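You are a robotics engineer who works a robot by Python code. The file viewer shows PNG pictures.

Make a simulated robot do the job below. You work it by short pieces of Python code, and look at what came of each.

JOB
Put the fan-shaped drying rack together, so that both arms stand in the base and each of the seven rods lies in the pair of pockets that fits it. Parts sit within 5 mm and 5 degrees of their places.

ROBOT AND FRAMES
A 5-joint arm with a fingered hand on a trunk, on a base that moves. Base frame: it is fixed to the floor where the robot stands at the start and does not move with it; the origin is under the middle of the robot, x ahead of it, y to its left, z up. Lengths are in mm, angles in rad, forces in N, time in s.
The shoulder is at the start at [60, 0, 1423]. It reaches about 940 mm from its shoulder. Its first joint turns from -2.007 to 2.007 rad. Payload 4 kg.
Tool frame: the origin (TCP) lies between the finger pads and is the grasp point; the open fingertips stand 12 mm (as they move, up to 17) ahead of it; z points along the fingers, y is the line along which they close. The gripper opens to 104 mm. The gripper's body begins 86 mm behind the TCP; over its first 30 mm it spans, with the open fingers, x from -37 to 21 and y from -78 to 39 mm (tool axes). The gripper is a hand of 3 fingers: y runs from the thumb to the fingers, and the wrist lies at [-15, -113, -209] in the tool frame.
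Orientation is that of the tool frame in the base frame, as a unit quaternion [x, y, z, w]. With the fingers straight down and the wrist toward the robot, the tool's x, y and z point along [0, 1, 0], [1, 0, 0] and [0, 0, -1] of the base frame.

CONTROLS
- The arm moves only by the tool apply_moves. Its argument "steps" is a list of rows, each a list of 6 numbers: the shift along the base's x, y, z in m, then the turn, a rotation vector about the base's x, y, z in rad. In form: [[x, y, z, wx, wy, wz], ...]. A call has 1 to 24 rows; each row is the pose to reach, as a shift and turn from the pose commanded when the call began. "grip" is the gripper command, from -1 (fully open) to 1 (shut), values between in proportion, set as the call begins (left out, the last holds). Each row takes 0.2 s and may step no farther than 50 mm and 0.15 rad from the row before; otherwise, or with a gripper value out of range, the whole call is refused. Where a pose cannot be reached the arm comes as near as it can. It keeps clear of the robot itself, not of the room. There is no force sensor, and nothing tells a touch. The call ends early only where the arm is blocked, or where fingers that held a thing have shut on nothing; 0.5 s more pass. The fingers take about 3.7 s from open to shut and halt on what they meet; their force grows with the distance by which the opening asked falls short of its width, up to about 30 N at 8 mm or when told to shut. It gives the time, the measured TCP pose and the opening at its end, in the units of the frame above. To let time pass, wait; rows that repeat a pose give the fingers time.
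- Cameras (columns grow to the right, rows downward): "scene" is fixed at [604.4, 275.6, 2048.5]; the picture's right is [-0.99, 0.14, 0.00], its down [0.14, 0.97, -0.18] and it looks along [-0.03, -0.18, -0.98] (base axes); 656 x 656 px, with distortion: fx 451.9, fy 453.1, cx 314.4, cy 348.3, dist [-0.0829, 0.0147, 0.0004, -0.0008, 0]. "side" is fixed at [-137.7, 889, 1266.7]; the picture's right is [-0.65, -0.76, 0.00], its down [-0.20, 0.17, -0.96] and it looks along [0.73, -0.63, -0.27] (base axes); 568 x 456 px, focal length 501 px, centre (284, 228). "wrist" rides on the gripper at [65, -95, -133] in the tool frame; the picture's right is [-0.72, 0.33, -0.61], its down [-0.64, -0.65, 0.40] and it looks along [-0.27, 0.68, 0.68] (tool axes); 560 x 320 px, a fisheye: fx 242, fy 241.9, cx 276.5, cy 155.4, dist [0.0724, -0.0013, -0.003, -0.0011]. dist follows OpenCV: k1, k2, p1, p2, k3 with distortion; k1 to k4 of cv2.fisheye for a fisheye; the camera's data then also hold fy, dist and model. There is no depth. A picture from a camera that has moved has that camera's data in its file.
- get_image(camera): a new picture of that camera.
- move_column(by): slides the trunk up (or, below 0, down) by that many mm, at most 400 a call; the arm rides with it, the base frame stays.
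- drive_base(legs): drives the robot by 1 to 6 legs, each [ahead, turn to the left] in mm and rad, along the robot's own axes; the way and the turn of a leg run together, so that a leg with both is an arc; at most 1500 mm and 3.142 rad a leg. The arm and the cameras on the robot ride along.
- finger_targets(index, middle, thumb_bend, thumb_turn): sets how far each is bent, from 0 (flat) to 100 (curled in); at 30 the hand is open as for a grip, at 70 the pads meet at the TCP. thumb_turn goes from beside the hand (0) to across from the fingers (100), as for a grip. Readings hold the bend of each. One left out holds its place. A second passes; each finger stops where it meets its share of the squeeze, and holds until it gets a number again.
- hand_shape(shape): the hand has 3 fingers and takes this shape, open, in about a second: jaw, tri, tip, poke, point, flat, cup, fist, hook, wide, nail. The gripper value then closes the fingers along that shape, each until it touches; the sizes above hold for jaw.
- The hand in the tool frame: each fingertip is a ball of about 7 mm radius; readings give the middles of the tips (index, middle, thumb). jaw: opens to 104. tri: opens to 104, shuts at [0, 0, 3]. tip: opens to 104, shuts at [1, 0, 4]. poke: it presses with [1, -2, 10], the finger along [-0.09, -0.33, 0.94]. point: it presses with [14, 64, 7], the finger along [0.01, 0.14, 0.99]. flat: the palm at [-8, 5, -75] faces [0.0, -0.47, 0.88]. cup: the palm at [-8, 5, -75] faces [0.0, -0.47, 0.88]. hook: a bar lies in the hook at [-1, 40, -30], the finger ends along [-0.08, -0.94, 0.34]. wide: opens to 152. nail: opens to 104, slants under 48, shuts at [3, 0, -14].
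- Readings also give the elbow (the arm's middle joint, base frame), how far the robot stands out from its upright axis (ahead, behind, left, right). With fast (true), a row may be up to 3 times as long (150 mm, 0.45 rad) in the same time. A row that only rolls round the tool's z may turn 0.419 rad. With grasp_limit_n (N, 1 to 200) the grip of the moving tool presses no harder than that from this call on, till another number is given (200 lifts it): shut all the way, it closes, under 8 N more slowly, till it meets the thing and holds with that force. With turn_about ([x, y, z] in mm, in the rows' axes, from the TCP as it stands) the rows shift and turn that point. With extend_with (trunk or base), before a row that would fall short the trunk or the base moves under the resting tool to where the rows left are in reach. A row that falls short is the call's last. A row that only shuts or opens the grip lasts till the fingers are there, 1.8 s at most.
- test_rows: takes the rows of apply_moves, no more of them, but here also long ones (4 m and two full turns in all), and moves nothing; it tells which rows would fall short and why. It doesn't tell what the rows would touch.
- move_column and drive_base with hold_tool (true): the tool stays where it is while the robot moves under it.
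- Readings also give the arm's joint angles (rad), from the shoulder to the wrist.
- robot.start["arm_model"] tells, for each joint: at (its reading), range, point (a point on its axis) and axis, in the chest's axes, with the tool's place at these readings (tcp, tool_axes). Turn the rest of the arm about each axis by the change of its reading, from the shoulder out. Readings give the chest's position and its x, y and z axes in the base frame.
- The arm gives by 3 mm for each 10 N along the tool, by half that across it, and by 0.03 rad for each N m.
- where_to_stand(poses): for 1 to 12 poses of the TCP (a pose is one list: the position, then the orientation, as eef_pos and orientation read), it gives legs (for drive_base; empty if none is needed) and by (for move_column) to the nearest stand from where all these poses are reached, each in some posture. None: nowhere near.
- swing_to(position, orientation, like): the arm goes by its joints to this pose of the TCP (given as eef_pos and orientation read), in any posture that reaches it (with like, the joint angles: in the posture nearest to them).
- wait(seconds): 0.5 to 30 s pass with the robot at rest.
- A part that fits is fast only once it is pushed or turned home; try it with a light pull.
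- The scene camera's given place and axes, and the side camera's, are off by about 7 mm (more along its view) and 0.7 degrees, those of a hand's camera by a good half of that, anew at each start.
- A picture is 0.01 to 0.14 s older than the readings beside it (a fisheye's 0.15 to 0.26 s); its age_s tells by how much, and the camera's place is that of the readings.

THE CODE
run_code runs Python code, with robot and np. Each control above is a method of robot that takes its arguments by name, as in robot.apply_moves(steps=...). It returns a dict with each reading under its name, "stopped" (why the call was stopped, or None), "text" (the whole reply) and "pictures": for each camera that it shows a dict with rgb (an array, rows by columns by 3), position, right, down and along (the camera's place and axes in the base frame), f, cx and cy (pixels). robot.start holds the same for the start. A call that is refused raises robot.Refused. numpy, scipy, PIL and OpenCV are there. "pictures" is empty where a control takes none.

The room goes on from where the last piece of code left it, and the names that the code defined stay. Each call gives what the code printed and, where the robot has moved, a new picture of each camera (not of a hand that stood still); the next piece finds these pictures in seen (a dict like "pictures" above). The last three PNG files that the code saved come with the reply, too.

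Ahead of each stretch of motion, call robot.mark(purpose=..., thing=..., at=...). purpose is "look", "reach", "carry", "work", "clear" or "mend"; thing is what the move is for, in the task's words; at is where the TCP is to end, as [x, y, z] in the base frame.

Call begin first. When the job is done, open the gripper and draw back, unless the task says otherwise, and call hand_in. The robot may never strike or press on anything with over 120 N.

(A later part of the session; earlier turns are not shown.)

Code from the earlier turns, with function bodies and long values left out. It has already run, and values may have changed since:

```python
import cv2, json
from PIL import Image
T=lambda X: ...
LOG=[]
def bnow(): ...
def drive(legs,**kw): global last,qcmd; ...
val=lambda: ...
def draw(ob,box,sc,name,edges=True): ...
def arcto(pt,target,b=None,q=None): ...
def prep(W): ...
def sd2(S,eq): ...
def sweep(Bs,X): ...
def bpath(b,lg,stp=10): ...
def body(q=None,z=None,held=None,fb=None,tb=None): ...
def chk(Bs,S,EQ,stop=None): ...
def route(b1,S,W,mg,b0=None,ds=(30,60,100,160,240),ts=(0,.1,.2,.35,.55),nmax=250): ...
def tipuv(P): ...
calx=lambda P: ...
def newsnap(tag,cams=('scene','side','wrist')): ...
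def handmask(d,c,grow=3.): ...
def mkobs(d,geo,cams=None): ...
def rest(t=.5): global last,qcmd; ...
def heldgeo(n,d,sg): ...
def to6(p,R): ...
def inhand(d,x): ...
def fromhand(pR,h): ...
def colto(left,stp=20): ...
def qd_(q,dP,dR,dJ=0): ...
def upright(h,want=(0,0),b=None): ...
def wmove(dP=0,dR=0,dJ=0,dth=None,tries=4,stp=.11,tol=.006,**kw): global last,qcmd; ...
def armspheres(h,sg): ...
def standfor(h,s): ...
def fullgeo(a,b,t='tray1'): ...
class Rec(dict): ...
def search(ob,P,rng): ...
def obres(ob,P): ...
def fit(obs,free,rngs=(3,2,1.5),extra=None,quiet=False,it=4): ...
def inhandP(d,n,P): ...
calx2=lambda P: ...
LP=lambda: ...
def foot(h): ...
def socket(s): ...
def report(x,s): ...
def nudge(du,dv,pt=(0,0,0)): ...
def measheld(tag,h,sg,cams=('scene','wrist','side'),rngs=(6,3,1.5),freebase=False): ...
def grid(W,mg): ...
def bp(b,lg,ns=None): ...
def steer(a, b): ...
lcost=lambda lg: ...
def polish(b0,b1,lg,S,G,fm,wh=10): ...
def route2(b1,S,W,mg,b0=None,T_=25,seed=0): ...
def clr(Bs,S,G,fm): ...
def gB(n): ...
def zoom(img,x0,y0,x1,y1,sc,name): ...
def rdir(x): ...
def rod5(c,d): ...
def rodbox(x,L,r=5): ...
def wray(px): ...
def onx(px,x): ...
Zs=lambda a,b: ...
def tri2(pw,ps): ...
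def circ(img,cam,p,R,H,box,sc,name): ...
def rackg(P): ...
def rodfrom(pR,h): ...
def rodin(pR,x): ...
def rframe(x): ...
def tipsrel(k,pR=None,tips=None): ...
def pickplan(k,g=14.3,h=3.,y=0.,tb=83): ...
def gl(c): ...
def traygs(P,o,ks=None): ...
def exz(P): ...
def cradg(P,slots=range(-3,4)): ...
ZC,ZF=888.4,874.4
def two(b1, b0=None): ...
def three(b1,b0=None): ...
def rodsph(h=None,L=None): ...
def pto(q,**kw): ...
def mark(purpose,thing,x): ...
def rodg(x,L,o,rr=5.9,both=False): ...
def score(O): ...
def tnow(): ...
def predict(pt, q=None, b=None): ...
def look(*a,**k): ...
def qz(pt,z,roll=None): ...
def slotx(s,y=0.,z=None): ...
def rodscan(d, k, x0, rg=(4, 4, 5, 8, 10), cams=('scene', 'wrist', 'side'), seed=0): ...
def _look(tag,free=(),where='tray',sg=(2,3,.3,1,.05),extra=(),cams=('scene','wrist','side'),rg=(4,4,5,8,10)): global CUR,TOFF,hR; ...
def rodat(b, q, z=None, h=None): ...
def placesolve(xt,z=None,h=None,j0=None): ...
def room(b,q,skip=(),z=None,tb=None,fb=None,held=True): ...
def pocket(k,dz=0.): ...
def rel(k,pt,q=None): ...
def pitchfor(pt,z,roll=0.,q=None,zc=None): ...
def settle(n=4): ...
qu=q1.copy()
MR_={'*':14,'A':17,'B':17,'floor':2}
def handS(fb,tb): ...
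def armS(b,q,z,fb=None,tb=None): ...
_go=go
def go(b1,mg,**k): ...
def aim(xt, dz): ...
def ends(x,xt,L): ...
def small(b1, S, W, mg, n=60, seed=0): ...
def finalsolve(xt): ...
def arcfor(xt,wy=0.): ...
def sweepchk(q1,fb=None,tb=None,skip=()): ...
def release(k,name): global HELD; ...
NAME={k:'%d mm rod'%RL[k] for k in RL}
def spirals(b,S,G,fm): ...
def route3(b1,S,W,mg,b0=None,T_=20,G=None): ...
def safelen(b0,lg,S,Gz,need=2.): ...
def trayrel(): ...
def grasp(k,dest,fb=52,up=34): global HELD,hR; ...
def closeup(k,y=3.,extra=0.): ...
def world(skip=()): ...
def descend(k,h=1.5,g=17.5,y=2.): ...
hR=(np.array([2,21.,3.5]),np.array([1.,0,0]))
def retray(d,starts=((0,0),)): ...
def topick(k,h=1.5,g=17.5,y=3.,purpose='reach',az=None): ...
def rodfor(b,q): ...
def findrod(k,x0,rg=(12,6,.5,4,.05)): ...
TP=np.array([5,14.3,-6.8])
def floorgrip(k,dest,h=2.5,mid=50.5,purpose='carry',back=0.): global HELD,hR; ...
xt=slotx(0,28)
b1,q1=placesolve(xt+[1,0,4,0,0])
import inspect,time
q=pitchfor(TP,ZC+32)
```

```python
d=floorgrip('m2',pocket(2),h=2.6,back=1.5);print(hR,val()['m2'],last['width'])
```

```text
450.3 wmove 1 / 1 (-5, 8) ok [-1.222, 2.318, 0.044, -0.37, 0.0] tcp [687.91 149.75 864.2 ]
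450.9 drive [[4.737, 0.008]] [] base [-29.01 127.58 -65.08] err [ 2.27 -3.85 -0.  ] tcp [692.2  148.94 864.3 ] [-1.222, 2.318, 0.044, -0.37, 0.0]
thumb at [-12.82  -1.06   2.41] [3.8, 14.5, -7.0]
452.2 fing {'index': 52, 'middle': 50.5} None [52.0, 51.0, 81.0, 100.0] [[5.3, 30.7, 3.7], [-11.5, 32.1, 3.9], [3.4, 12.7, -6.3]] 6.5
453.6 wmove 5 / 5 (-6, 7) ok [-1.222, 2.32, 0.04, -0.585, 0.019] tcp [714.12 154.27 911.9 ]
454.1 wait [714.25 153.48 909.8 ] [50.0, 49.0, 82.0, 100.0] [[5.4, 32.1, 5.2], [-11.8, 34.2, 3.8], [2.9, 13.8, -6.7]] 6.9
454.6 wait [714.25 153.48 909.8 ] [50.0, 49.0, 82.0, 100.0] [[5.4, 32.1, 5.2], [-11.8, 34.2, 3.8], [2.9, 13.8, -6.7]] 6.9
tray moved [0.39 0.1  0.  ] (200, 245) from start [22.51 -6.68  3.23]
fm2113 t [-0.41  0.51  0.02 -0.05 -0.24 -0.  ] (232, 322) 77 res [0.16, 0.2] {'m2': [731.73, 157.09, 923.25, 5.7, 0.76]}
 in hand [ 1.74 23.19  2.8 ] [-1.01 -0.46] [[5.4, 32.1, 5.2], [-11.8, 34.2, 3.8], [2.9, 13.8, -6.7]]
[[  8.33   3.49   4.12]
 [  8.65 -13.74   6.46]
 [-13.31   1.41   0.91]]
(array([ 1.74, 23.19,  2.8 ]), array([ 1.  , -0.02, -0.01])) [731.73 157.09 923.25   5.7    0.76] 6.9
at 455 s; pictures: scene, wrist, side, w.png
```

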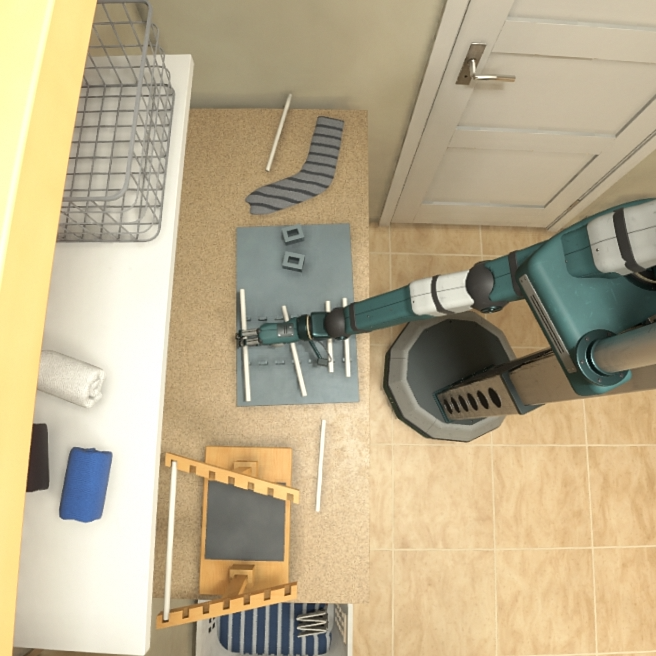

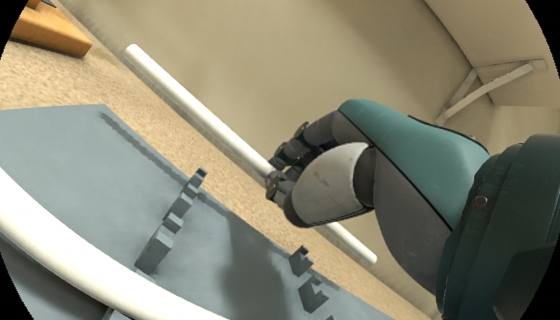

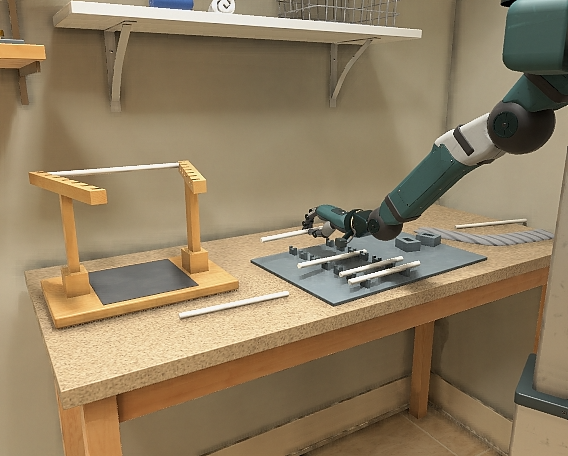

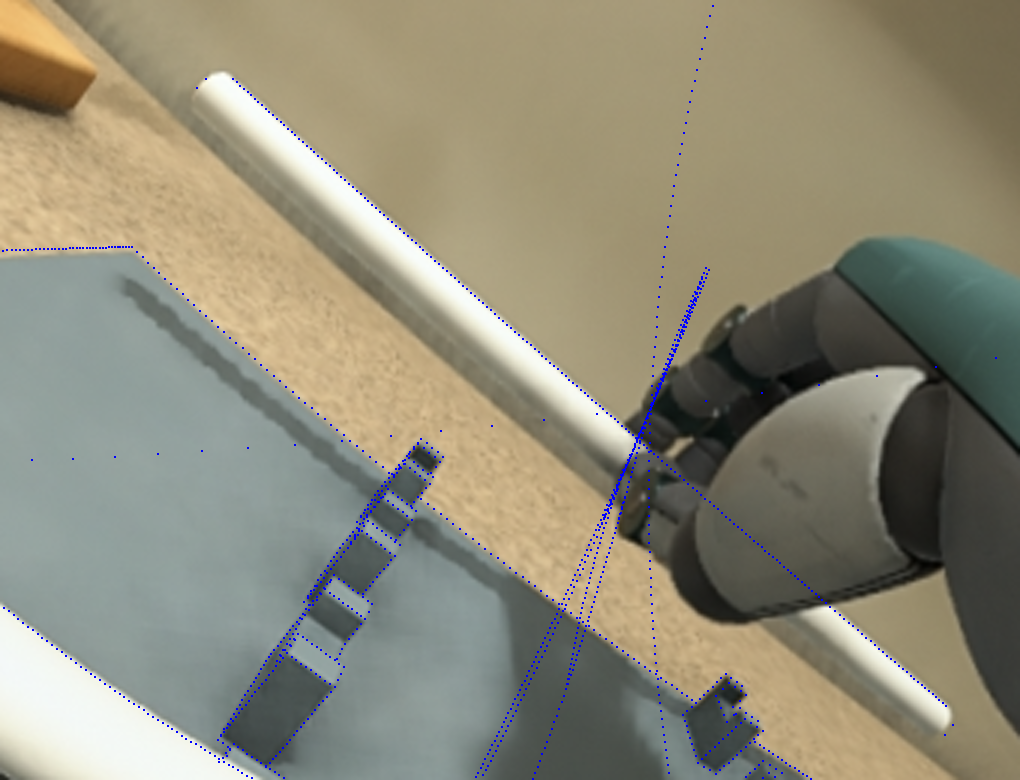

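```python
for r in LOG[-5:]: print(r['time'],r['bend'],r['fingertips'],r['width'],T(r['eef_pos']))
print(LOG[-3]['text'][:900])
for i in range(3):
    time.sleep(.3);r=robot.get_image(camera='wrist');print(r['time'],r['bend'],r['fingertips'],r['width'])
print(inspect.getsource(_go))
xt=pocket(2);b1,q1=placesolve(pocket(2,22));print(xt,b1,q1,room(b1,q1))
qu=q1.copy();qu[3]=-1.95;print(sweepchk(qu),room(b1,qu))
```

```text
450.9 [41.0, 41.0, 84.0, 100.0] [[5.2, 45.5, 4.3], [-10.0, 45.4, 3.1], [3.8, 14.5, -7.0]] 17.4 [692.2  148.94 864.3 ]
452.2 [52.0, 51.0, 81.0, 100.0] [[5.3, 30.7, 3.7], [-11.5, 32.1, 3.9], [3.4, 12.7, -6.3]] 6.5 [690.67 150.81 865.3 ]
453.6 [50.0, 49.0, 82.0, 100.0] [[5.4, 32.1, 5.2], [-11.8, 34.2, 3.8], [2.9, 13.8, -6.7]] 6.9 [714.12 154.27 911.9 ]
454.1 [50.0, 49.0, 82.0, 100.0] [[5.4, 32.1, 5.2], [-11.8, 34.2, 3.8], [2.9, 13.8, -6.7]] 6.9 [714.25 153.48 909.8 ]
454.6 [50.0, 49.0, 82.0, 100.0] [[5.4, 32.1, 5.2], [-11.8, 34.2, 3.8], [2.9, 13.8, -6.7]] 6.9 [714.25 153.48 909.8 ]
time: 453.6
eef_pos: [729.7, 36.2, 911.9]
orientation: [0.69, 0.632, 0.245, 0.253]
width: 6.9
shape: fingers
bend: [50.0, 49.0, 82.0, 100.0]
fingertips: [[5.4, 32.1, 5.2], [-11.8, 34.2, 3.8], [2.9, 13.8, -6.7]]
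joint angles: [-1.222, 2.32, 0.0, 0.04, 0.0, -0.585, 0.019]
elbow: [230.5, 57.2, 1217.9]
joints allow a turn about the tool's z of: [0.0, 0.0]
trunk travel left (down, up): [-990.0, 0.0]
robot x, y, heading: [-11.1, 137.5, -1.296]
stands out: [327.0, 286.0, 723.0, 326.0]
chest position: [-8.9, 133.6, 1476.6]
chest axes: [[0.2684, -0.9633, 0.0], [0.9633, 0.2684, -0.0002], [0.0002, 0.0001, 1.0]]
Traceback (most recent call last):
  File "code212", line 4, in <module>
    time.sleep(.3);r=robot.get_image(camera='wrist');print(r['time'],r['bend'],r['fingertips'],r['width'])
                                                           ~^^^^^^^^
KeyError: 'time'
at 455 s; pictures: none, as the robot has not moved
```

```python
ims=[]
for i in range(3):
    time.sleep(.3);r=robot.get_image(camera='wrist');ims.append(r['pictures']['wrist']['rgb'][110:230,220:340])
Image.fromarray(cv2.resize(np.concatenate(ims,1),None,fx=4,fy=4,interpolation=cv2.INTER_CUBIC)).save('w.png')
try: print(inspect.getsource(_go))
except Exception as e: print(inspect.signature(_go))
xt=pocket(2);b1,q1=placesolve(pocket(2,22));print(xt,b1,q1,room(b1,q1))
qu=q1.copy();qu[3]=-1.95;print(sweepchk(qu),room(b1,qu))
for r in LOG:
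    if r.get('bend') and 4<r['width']<9 and 150<r['time']<260: print(r['time'],r['bend'],r['fingertips'],r['width'],T(r['eef_pos']),r['joint angles'][5:])
```

```text
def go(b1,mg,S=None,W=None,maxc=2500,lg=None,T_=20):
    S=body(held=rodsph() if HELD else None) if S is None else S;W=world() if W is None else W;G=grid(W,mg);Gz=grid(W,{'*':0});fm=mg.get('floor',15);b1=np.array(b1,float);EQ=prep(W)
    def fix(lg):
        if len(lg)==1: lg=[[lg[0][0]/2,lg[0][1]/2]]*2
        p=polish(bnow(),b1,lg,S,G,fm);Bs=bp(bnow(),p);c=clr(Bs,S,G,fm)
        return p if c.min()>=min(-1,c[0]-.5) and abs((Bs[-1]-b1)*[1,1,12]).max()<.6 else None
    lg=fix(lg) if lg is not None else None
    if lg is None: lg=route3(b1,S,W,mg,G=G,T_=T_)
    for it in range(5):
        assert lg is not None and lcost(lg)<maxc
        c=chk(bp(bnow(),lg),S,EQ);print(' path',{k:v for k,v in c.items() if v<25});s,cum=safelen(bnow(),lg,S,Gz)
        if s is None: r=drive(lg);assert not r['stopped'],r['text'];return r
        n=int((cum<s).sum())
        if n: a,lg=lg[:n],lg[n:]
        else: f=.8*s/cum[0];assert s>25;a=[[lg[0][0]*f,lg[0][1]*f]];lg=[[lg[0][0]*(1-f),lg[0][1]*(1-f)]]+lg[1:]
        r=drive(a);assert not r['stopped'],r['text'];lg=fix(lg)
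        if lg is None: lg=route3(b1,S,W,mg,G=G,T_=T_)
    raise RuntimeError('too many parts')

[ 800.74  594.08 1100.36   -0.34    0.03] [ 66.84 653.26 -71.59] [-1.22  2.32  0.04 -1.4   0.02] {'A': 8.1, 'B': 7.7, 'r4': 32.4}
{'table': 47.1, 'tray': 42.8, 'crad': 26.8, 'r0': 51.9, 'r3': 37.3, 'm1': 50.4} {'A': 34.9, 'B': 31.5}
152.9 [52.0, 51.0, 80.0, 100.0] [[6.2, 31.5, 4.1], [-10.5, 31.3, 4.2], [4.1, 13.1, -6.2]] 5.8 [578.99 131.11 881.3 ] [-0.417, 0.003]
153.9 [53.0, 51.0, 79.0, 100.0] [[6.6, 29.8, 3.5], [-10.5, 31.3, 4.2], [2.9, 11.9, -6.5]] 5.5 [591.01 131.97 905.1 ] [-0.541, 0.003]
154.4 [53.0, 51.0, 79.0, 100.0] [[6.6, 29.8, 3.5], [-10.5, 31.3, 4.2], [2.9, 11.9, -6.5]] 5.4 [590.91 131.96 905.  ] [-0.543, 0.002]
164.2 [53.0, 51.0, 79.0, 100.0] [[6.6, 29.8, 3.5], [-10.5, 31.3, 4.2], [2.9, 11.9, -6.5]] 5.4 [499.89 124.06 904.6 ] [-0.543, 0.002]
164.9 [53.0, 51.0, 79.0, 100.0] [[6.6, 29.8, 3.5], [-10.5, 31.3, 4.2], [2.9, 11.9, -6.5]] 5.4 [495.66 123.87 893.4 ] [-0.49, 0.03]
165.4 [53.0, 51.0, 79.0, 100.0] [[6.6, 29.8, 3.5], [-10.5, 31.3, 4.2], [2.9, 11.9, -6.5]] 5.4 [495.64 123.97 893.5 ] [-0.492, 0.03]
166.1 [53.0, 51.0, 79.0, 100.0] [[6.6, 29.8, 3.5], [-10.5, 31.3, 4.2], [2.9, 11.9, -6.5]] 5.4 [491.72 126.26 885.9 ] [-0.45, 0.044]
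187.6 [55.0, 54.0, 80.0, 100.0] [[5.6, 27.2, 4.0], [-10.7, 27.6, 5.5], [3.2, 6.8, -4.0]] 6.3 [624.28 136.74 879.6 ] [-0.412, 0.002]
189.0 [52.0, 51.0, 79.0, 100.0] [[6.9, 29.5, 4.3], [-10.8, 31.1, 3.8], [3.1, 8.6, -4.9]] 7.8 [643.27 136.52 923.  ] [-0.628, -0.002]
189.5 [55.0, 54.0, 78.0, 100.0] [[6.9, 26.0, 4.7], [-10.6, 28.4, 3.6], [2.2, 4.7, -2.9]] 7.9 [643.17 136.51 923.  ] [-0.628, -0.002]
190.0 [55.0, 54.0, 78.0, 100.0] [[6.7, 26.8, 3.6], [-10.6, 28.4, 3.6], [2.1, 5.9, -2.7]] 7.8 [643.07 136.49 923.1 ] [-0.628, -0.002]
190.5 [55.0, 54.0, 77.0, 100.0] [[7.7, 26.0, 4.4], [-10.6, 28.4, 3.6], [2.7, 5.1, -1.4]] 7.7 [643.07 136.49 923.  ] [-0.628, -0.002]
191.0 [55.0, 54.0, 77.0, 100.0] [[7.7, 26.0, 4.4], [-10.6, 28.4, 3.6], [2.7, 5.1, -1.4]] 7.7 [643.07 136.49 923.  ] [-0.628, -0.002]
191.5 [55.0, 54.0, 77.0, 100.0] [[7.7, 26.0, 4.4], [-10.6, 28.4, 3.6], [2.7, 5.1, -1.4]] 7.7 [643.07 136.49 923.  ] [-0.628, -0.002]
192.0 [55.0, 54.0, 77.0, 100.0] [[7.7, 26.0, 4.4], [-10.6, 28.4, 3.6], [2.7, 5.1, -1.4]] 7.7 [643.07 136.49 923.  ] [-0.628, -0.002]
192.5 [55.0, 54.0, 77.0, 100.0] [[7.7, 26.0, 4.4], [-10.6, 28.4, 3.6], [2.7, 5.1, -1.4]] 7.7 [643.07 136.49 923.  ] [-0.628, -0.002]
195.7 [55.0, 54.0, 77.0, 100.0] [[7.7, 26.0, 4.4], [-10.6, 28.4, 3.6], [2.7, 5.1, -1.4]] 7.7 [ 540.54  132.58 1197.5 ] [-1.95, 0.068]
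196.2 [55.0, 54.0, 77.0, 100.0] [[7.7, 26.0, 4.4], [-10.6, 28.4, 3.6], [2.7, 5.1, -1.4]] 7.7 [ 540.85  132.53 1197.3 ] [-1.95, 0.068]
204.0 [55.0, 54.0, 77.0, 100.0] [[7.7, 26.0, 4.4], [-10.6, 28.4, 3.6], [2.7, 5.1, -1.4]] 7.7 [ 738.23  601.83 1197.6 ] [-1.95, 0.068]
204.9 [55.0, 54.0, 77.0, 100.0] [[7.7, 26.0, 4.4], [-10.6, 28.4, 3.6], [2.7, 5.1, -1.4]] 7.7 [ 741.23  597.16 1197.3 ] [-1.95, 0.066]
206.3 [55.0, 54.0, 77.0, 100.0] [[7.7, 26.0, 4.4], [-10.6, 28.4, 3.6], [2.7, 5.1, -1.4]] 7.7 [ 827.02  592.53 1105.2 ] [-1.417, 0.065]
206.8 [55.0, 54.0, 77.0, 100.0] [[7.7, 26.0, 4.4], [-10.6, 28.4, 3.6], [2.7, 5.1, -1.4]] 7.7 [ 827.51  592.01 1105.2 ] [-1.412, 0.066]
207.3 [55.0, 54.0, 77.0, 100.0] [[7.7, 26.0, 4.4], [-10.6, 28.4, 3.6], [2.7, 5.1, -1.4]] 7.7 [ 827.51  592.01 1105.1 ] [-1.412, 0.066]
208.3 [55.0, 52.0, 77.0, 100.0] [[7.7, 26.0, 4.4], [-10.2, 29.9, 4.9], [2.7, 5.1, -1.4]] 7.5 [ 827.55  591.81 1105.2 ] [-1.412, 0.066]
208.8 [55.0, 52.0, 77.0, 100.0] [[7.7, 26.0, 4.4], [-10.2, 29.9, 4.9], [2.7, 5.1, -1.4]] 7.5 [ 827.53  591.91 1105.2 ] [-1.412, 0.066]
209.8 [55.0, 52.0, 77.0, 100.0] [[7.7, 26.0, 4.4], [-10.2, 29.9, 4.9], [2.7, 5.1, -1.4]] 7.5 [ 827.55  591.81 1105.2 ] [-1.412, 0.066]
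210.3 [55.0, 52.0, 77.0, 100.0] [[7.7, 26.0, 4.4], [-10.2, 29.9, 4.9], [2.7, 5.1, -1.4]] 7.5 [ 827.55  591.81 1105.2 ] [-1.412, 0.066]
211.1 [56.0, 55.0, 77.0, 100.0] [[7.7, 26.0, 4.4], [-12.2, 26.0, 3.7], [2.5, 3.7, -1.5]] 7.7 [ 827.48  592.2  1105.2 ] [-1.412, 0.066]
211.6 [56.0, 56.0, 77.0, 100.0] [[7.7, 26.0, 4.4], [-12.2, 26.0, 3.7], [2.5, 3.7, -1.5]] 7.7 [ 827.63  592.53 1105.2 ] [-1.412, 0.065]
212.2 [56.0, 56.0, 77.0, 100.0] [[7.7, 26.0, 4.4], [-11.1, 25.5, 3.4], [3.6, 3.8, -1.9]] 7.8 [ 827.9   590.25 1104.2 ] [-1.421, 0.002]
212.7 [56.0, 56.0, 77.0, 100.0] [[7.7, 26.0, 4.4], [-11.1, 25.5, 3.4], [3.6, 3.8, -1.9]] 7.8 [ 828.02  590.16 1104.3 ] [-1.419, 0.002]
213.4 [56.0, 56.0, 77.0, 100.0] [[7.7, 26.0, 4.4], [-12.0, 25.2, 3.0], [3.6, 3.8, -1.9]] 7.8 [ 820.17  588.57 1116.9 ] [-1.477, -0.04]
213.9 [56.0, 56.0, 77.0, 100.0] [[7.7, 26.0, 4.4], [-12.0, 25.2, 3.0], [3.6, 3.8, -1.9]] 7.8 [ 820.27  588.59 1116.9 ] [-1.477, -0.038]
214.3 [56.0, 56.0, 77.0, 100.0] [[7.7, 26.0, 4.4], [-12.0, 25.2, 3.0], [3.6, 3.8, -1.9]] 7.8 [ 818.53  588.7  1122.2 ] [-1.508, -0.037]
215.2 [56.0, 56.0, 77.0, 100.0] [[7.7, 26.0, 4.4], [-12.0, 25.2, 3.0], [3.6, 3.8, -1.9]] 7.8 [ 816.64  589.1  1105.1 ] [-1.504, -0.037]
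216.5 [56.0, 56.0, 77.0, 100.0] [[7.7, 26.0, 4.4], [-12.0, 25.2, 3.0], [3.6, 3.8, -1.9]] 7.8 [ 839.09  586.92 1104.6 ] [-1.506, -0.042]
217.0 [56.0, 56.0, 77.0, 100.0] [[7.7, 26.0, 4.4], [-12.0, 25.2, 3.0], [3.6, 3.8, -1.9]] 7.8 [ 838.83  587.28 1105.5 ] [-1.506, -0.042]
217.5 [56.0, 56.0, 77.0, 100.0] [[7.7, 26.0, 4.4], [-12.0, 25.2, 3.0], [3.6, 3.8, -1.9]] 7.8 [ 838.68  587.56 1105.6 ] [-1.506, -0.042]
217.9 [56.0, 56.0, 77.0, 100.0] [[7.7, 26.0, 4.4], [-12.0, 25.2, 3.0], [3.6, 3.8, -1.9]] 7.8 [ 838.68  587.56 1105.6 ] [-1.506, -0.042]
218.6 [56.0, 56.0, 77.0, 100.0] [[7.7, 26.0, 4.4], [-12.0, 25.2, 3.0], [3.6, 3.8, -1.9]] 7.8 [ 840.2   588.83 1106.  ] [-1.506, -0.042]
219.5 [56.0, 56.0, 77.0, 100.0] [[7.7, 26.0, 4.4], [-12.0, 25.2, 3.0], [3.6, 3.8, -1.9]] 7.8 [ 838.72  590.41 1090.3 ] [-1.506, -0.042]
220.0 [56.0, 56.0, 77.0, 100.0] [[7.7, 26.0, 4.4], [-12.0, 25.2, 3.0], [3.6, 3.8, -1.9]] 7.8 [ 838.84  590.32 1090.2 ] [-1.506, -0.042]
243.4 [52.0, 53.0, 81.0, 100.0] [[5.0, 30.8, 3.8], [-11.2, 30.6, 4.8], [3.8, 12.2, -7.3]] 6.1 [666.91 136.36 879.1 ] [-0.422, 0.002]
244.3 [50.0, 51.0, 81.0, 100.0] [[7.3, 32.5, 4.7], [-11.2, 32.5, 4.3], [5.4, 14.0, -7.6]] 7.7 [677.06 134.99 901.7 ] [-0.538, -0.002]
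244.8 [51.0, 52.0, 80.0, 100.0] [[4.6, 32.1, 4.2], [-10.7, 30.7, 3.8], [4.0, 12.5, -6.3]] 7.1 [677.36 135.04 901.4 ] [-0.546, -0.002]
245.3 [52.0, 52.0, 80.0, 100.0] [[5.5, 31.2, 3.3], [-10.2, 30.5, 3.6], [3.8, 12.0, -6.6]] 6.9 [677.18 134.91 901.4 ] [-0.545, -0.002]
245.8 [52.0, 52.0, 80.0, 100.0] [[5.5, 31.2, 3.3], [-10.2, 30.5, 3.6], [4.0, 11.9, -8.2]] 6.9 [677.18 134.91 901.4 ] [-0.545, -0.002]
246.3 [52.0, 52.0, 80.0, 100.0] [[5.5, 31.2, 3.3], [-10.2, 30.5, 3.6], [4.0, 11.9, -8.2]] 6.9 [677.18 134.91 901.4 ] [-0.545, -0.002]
at 455 s; pictures: w.png
```

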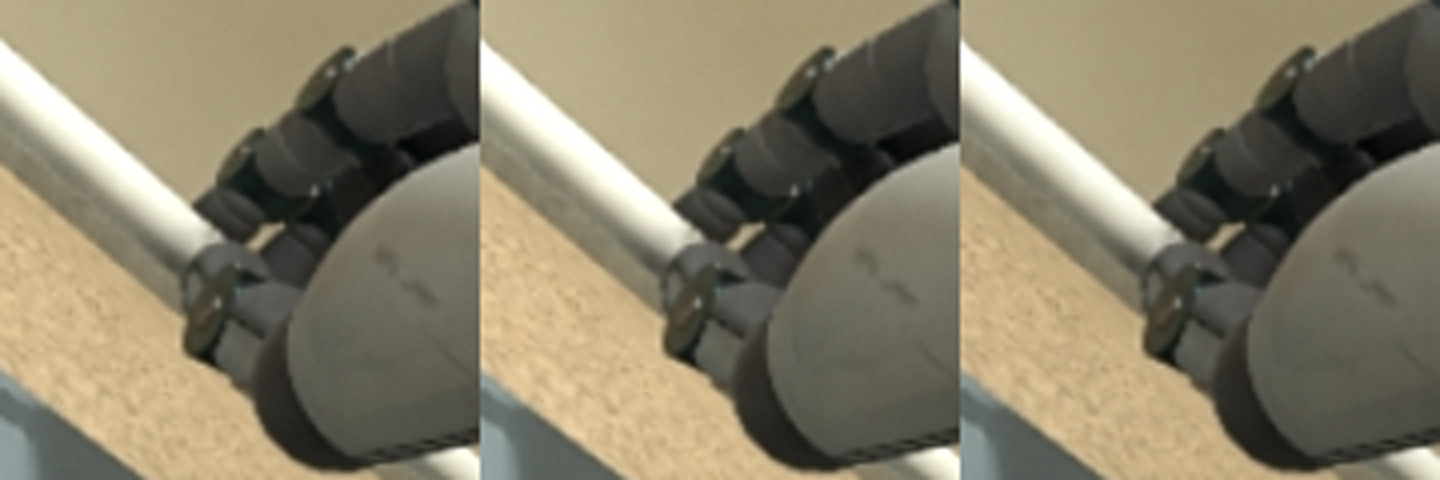

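```python
mark('carry',NAME['m2'],pocket(2))
pto(qu,stp=.12);settle();assert last['width']>4.6
d=look('u_m2',where='rack')
b1,q1=placesolve(pocket(2,22));print(b1,q1,room(b1,q1))
S=body(held=rodsph());lg=route3(b1,S,world(),MR_,T_=30);print(chk(bp(bnow(),lg),S,prep(world())))
draw(d['O'][1],(60,20,400,280),3,'w.png')
```

```text
457.6 wmove 12 / 12 (-9, 8) ok [-1.22, 2.328, 0.03, -1.95, 0.023] tcp [ 613.97  143.96 1195.  ]
458.1 wait [ 614.17  143.99 1195.  ] [50.0, 49.0, 82.0, 100.0] [[5.4, 32.1, 5.2], [-11.8, 34.2, 3.8], [2.9, 13.8, -6.7]] 6.9
u_m2 t [ 1.64  0.21 -0.5   0.02  0.01  0.03] (0, 0) 79 res [0.14, 0.08] {'m2': [606.69, 146.09, 1216.54, 5.82, -0.53]}
 in hand [ 2.88 24.39  3.89] [-1.   -0.38] [[5.4, 32.1, 5.2], [-11.8, 34.2, 3.8], [2.9, 13.8, -6.7]]
[ 64.95 650.51 -71.32] [-1.22  2.33  0.03 -1.4   0.02] {'A': 7.9, 'B': 8.0, 'r4': 33.9}
route 1287 [[-257.48, -0.78], [-454.83, 0.34], [180.0, 0.33]] 1
{'crad': 58.1, 'A': 34.2, 'B': 16.9, 'r0': 54.7, 'r3': 54.7}
at 458 s; pictures: scene, wrist, side, w.png
```

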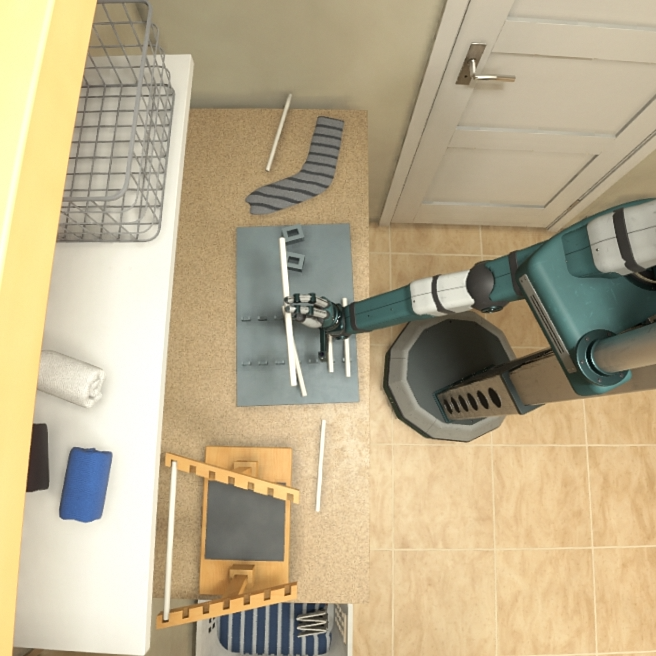

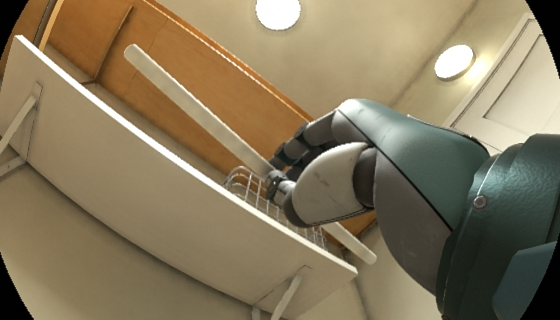

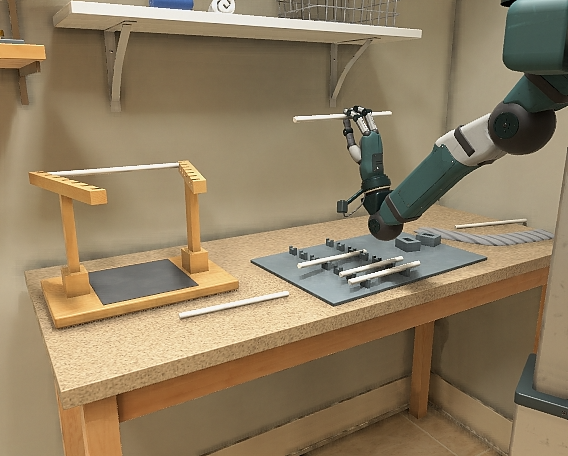

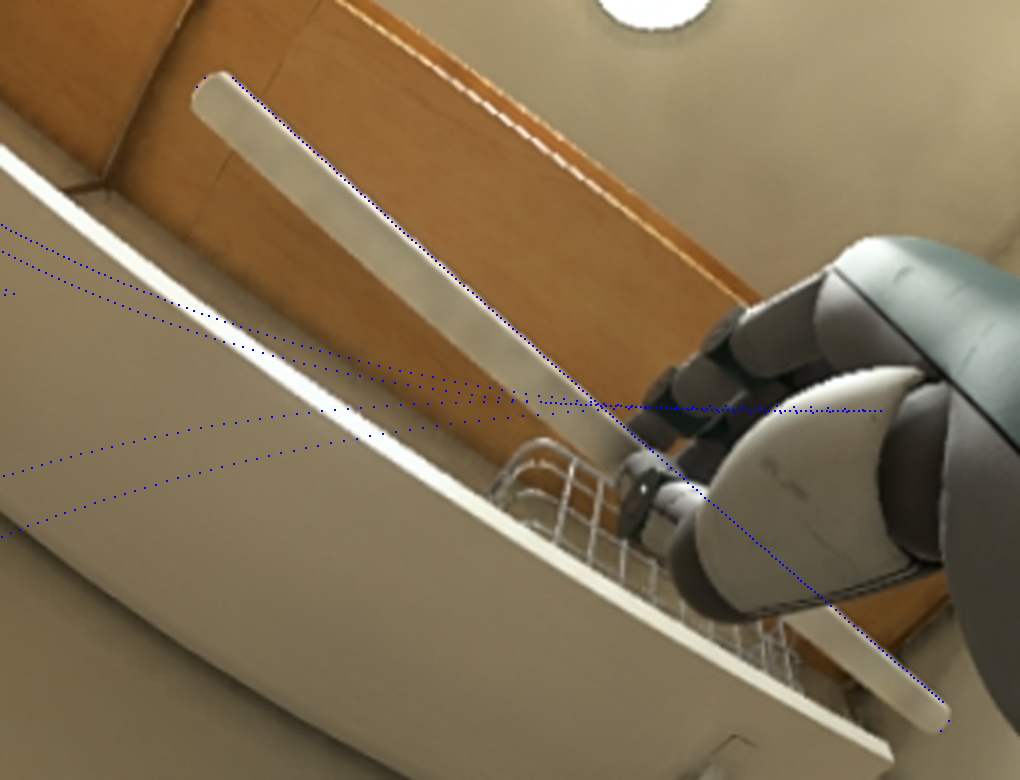

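```python
go(b1,MR_,lg=lg,T_=30);assert last['width']>4.6
q,e=aim(xt,22);print(e,sweepchk(q))
```

```text
path {'B': 17.3}
464.6 drive [[-260.182, -0.78], [-453.175, 0.342], [180.959, 0.329]] [] base [ 59.18 646.3  -70.88] err [-5.76 -4.21  0.44] tcp [ 702.71  596.59 1194.7 ] [-1.222, 2.323, 0.037, -1.953, 0.026]
[-4.58  2.86 22.    0.55  0.  ] {'A': 7.9, 'B': 8.0, 'r4': 36.2}
at 465 s; pictures: scene, wrist, side
```

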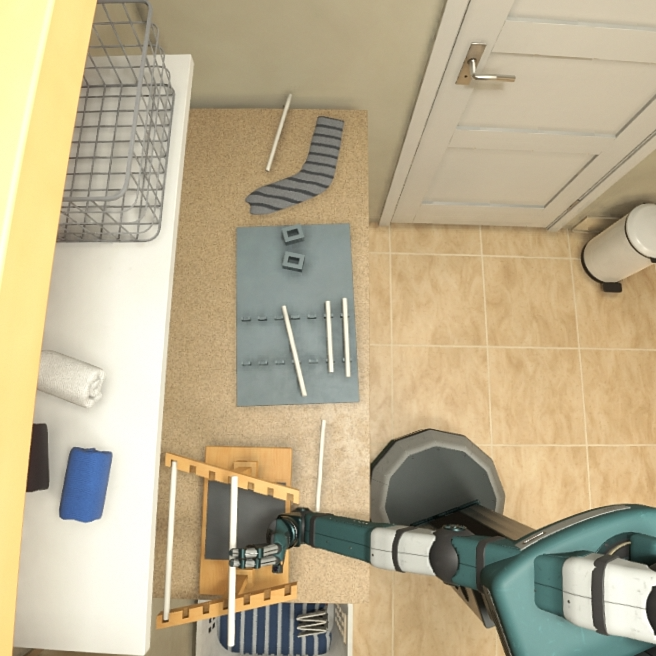

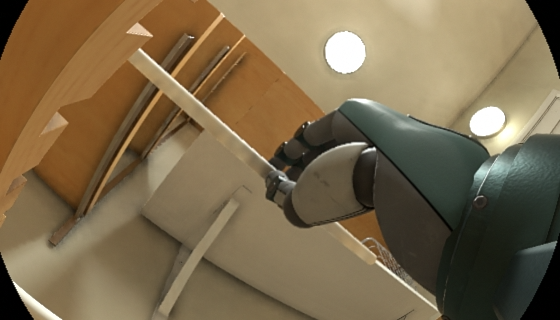

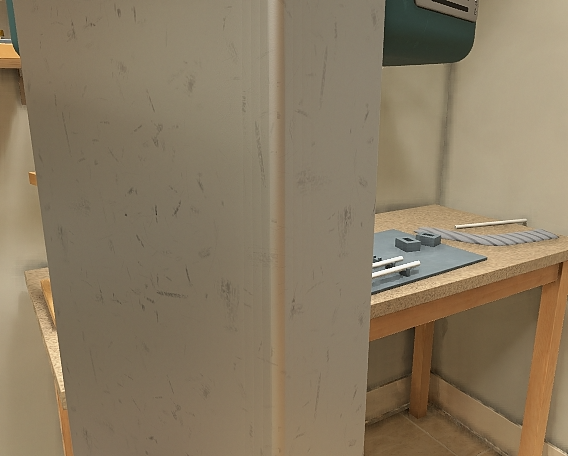

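```python
pto(q,stp=.1);settle();d=look('p_m2',where='rack',cams=('scene','wrist'),rg=(2,3,2,2,2))
print(val()['m2']-xt,ends(val()['m2'],xt,290))
lg,q,dn=finalsolve(xt)
draw(d['O'][1],(0,0,460,320),2,'w.png');draw(d['O'][0],(140,440,320,640),5,'s.png')
```

```text
466.5 wmove 6 / 6 (-9, 9) ok [-1.222, 2.325, 0.035, -1.403, 0.023] tcp [ 789.08  595.81 1098.2 ]
467.0 wait [ 789.18  595.83 1098.2 ] [50.0, 49.0, 82.0, 100.0] [[5.4, 32.1, 5.2], [-11.8, 34.2, 3.8], [2.9, 13.8, -6.7]] 6.9
p_m2 t [-0.04  0.11 -1.57  0.13 -0.18  0.01] (194, 276) 63 res [0.14, 0.15] {'m2': [792.63, 597.57, 1119.99, 0.47, 0.02]}
 in hand [ 2.59 23.21  2.92] [-1.22 -0.48] [[5.4, 32.1, 5.2], [-11.8, 34.2, 3.8], [2.9, 13.8, -6.7]]
[-8.11  3.48 19.63  0.81 -0.01] [[-6.1, 3.5, 19.6], [-10.2, 3.5, 19.6]]
arc [-6.8896, -0.0132] dq [0.092, -0.002] down -0.8 {'A': 52.9, 'B': 36.2, 'r4': 24.9} {'A': 52.6, 'B': 35.9, 'r4': 24.9}
at 467 s; pictures: scene, wrist, side, w.png, s.png
```

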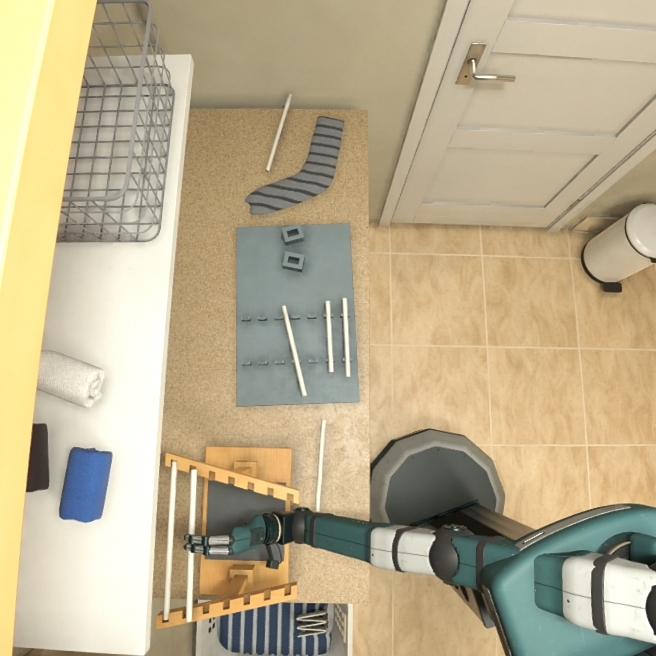

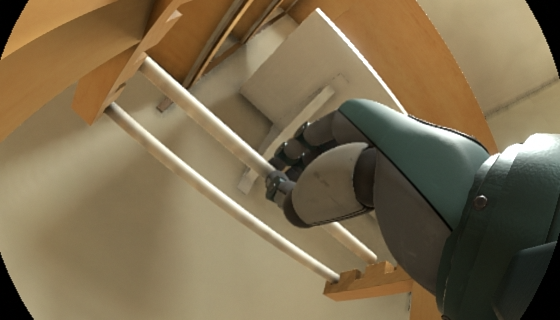

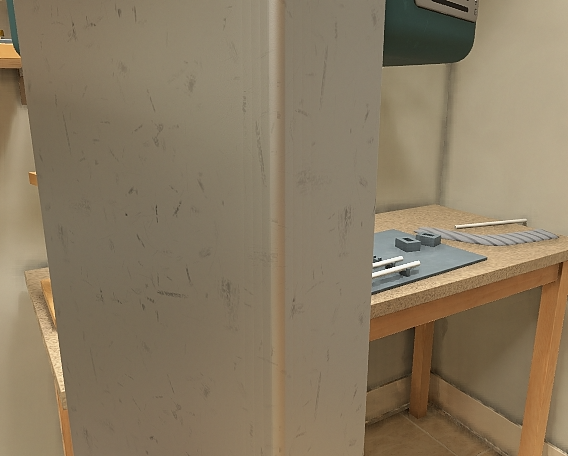

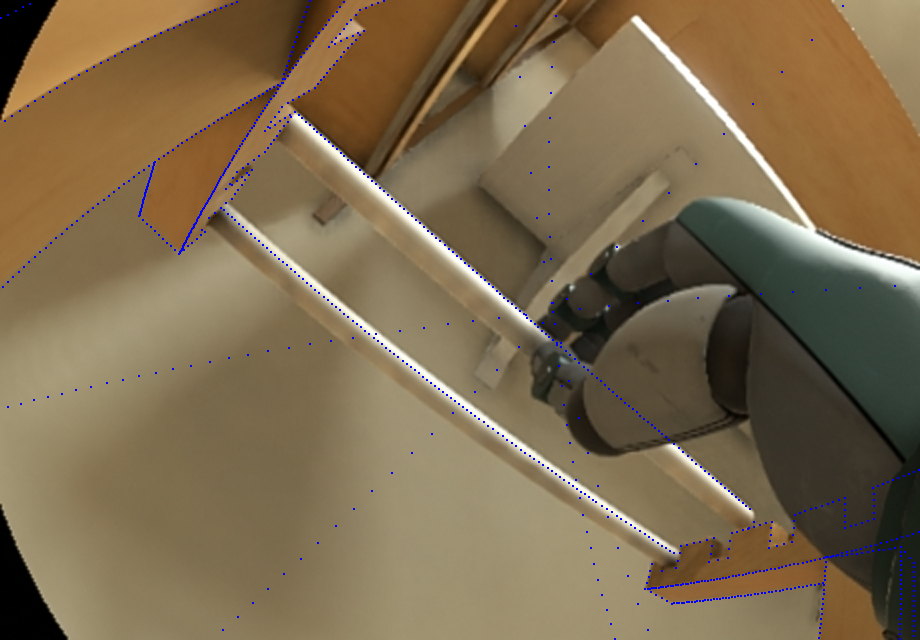

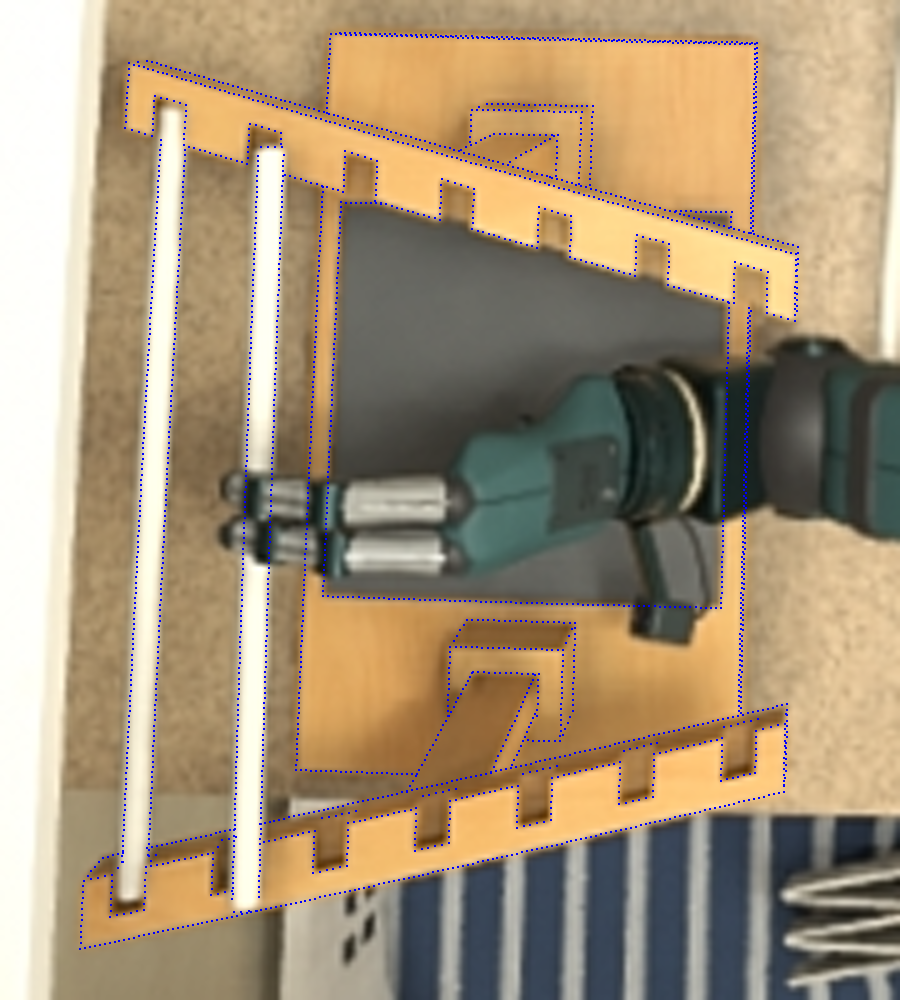

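```python
from scipy.optimize import minimize
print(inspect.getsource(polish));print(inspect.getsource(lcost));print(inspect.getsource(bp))
def park(b1,mg={'*':11,'A':15,'B':15,'floor':12},seeds=None):
    b0=bnow();S=body();W=world();G=grid(W,mg);out=[]
    for sg in (1,-1):
      for a in (-120,-220):
        for lg0 in ([[0,.03*sg],[a,a/780],[0,-.06*sg],[-a,-a/780],[0,.03*sg]],[[a,a/780+.03*sg],[0,-.06*sg],[-a,-a/780+.03*sg]],[[0,.03*sg],[a,a/780],[0,-.06*sg],[-a,-a/780+.03*sg]]):
            n=len(lg0);L=lambda x:(x.reshape(n,2)*[100,.1]).tolist();ts=np.linspace(.125,1,8)
            o=minimize(lambda x:np.sqrt((x.reshape(n,2)**2*[1,.25]).sum(1)+1e-3).sum(),(np.array(lg0)/[100,.1]).ravel(),method='SLSQP',
              constraints=[{'type':'eq','fun':lambda x:(bp(b0,L(x),[1])[-1]-b1)*[.1,.1,1]},{'type':'ineq','fun':lambda x:clr(bp(b0,L(x),ts),S,G,mg['floor'])/10}],options=dict(maxiter=60,eps=1e-3))
            lg=L(o.x);Bs=bp(b0,lg)
            if abs((Bs[-1]-b1)*[1,1,12]).max()<.5 and clr(Bs,S,G,mg['floor']).min()>-1: out.append((o.fun*100+45*n,lg))
    out.sort(key=lambda a:a[0])
    for c,lg in out[:4]: print(round(c),np.round(lg,3).tolist(),chk(bp(b0,lg),S,prep(W)))
    return out[0][1] if out else None
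for dz in (14,19.6):
    b1,q1=placesolve(pocket(2,dz));print(dz,b1-bnow());lg=park(b1)
```

```text
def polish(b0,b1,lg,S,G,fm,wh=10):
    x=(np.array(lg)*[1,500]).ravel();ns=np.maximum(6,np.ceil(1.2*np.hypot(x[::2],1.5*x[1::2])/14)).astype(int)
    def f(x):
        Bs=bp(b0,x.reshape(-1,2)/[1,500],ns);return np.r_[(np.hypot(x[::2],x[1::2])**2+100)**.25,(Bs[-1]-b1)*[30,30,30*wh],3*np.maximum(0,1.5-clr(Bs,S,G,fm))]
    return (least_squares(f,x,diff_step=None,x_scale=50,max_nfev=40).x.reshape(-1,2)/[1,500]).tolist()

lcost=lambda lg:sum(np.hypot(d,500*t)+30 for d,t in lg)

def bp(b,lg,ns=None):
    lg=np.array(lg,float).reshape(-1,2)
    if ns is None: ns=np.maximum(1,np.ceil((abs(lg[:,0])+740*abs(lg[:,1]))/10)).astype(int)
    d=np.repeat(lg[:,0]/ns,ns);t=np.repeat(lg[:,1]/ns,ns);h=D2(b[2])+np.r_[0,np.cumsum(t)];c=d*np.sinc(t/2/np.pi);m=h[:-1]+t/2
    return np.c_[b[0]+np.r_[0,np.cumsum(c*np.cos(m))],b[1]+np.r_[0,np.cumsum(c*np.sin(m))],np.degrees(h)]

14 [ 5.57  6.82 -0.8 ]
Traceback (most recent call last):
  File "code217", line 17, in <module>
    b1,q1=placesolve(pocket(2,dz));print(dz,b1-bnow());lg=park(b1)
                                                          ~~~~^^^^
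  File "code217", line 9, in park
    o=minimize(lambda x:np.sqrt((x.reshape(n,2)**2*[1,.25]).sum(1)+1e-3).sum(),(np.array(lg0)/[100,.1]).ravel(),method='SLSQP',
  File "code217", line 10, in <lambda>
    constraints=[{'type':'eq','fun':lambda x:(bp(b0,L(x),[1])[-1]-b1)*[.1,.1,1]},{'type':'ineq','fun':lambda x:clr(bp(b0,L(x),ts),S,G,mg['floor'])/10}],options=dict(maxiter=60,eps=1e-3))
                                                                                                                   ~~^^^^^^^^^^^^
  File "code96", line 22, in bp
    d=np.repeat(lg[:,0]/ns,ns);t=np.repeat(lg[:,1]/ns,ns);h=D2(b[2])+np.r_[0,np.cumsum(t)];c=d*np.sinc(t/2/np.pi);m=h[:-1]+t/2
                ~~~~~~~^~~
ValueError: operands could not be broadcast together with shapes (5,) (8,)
at 467 s; pictures: none, as the robot has not moved
```

```python
def park(b1,mg={'*':11,'A':15,'B':15,'floor':12}):
    b0=bnow();S=body();W=world();G=grid(W,mg);out=[]
    for sg in (1,-1):
      for a in (-120,-220):
        for lg0 in ([[0,.03*sg],[a,a/780],[0,-.06*sg],[-a,-a/780],[0,.03*sg]],[[a,a/780+.03*sg],[0,-.06*sg],[-a,-a/780+.03*sg]],[[0,.03*sg],[a,a/780],[0,-.06*sg],[-a,-a/780+.03*sg]]):
            n=len(lg0);L=lambda x:(x.reshape(n,2)*[100,.1]).tolist();one=np.ones(n,int)
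            o=minimize(lambda x:np.sqrt((x.reshape(n,2)**2*[1,.25]).sum(1)+1e-3).sum(),(np.array(lg0)/[100,.1]).ravel(),method='SLSQP',
              constraints=[{'type':'eq','fun':lambda x:(bp(b0,L(x),one)[-1]-b1)*[.1,.1,1]},{'type':'ineq','fun':lambda x:clr(bp(b0,L(x),one*6),S,G,mg['floor'])/10}],options=dict(maxiter=60,eps=1e-3))
            lg=L(o.x);Bs=bp(b0,lg)
            if abs((Bs[-1]-b1)*[1,1,12]).max()<.5 and clr(Bs,S,G,mg['floor']).min()>-1: out.append((o.fun*100+45*n,lg))
    out.sort(key=lambda a:a[0])
    for c,lg in out[:4]: print(round(c),np.round(lg,3).tolist(),chk(bp(b0,lg),S,prep(W)))
    return out[0][1] if out else None
for dz in (14,19.6):
    b1,q1=placesolve(pocket(2,dz));print(dz,b1-bnow());lg=park(b1)
```

```text
14 [ 5.57  6.82 -0.8 ]
436 [[8.965, -0.067], [-63.153, -0.093], [-23.154, 0.132], [72.198, 0.015]] {'A': 14.6, 'B': 14.4, 'r4': 39.2}
436 [[8.945, -0.067], [-63.142, -0.093], [-23.148, 0.132], [72.201, 0.015]] {'A': 14.6, 'B': 14.4, 'r4': 39.2}
436 [[8.938, -0.067], [-63.136, -0.093], [-23.155, 0.132], [72.208, 0.015]] {'A': 14.6, 'B': 14.4, 'r4': 39.2}
436 [[8.932, -0.067], [-63.137, -0.093], [-23.14, 0.132], [72.199, 0.015]] {'A': 14.6, 'B': 14.4, 'r4': 39.2}
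19.6 [ 8.87  6.96 -0.82]
501 [[11.391, -0.063], [-93.769, -0.142], [-17.64, 0.138], [95.354, 0.053]] {'A': 14.6, 'B': 14.4, 'r4': 35.9}
501 [[11.388, -0.063], [-93.767, -0.142], [-17.639, 0.138], [95.354, 0.053]] {'A': 14.6, 'B': 14.4, 'r4': 35.9}
501 [[11.393, -0.063], [-93.771, -0.142], [-17.641, 0.138], [95.353, 0.053]] {'A': 14.6, 'B': 14.4, 'r4': 35.9}
501 [[11.383, -0.063], [-93.767, -0.142], [-17.628, 0.138], [95.347, 0.053]] {'A': 14.6, 'B': 14.4, 'r4': 35.9}
at 467 s; pictures: none, as the robot has not moved
```

```python
b1,q1=placesolve(pocket(2,17.5));lg=park(b1,{'*':14,'A':22,'B':22,'floor':12})
print(chk(bp(bnow(),lg),body(held=rodsph()),prep(world())))
r=drive(lg);assert not r['stopped'] and last['width']>4.6
settle();d=look('p2_m2',where='rack',cams=('scene','wrist'),rg=(2,3,2,2,2))
print(val()['m2']-xt,ends(val()['m2'],xt,290))
lg,q,dn=finalsolve(xt)
draw(d['O'][1],(0,0,460,320),2,'w.png');draw(d['O'][0],(140,440,320,640),5,'s.png')
```

```text
504 [[2.055, -0.058], [-65.69, -0.098], [-32.696, 0.083], [58.371, 0.098], [33.348, -0.039]] {'A': 21.5, 'B': 21.4, 'r4': 37.1}
504 [[2.029, -0.058], [-65.639, -0.098], [-32.745, 0.083], [58.412, 0.098], [33.332, -0.039]] {'A': 21.5, 'B': 21.4, 'r4': 37.1}
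504 [[2.008, -0.058], [-65.634, -0.098], [-32.729, 0.083], [58.405, 0.098], [33.339, -0.039]] {'A': 21.5, 'B': 21.4, 'r4': 37.1}
504 [[2.01, -0.058], [-65.658, -0.098], [-32.689, 0.083], [58.382, 0.098], [33.343, -0.039]] {'A': 21.5, 'B': 21.4, 'r4': 37.1}
{'A': 6.5, 'B': 7.2, 'r4': 32.6}
470.3 drive [[2.055, -0.058], [-65.69, -0.098], [-32.696, 0.083], [58.371, 0.098], [33.348, -0.039]] [] base [ 67.91 651.18 -71.7 ] err [ 1.24 -2.14 -0.02] tcp [ 797.56  589.91 1098.1 ] [-1.222, 2.325, 0.035, -1.401, 0.023]
470.8 wait [ 797.1   591.46 1099.1 ] [50.0, 49.0, 82.0, 100.0] [[5.4, 32.1, 5.2], [-11.8, 34.2, 3.8], [2.9, 13.8, -6.7]] 6.9
471.3 wait [ 796.92  591.94 1099.3 ] [50.0, 49.0, 82.0, 100.0] [[5.4, 32.1, 5.2], [-11.8, 34.2, 3.8], [2.9, 13.8, -6.7]] 6.9
471.8 wait [ 796.92  591.94 1099.3 ] [50.0, 49.0, 82.0, 100.0] [[5.4, 32.1, 5.2], [-11.8, 34.2, 3.8], [2.9, 13.8, -6.7]] 6.9
p2_m2 t [-0.45  0.37 -1.59  0.18 -0.06  0.05] (181, 234) 64 res [0.14, 0.14] {'m2': [800.26, 593.59, 1120.26, -0.38, 0.05]}
 in hand [ 1.95 23.3   3.02] [-1.23 -0.47] [[5.4, 32.1, 5.2], [-11.8, 34.2, 3.8], [2.9, 13.8, -6.7]]
[-0.47 -0.49 19.9  -0.04  0.02] [[-0.6, -0.5, 19.8], [-0.4, -0.5, 19.9]]
arc [0.1762, 0.0009] dq [0.003, -0.0] down 19.3 {'A': 49.6, 'B': 31.7, 'r4': 35.1} {'base': 47.1, 'A': 50.2, 'B': 42.0, 'r4': 24.9, 'r5': 54.6}
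at 472 s; pictures: scene, wrist, side, w.png, s.png
```

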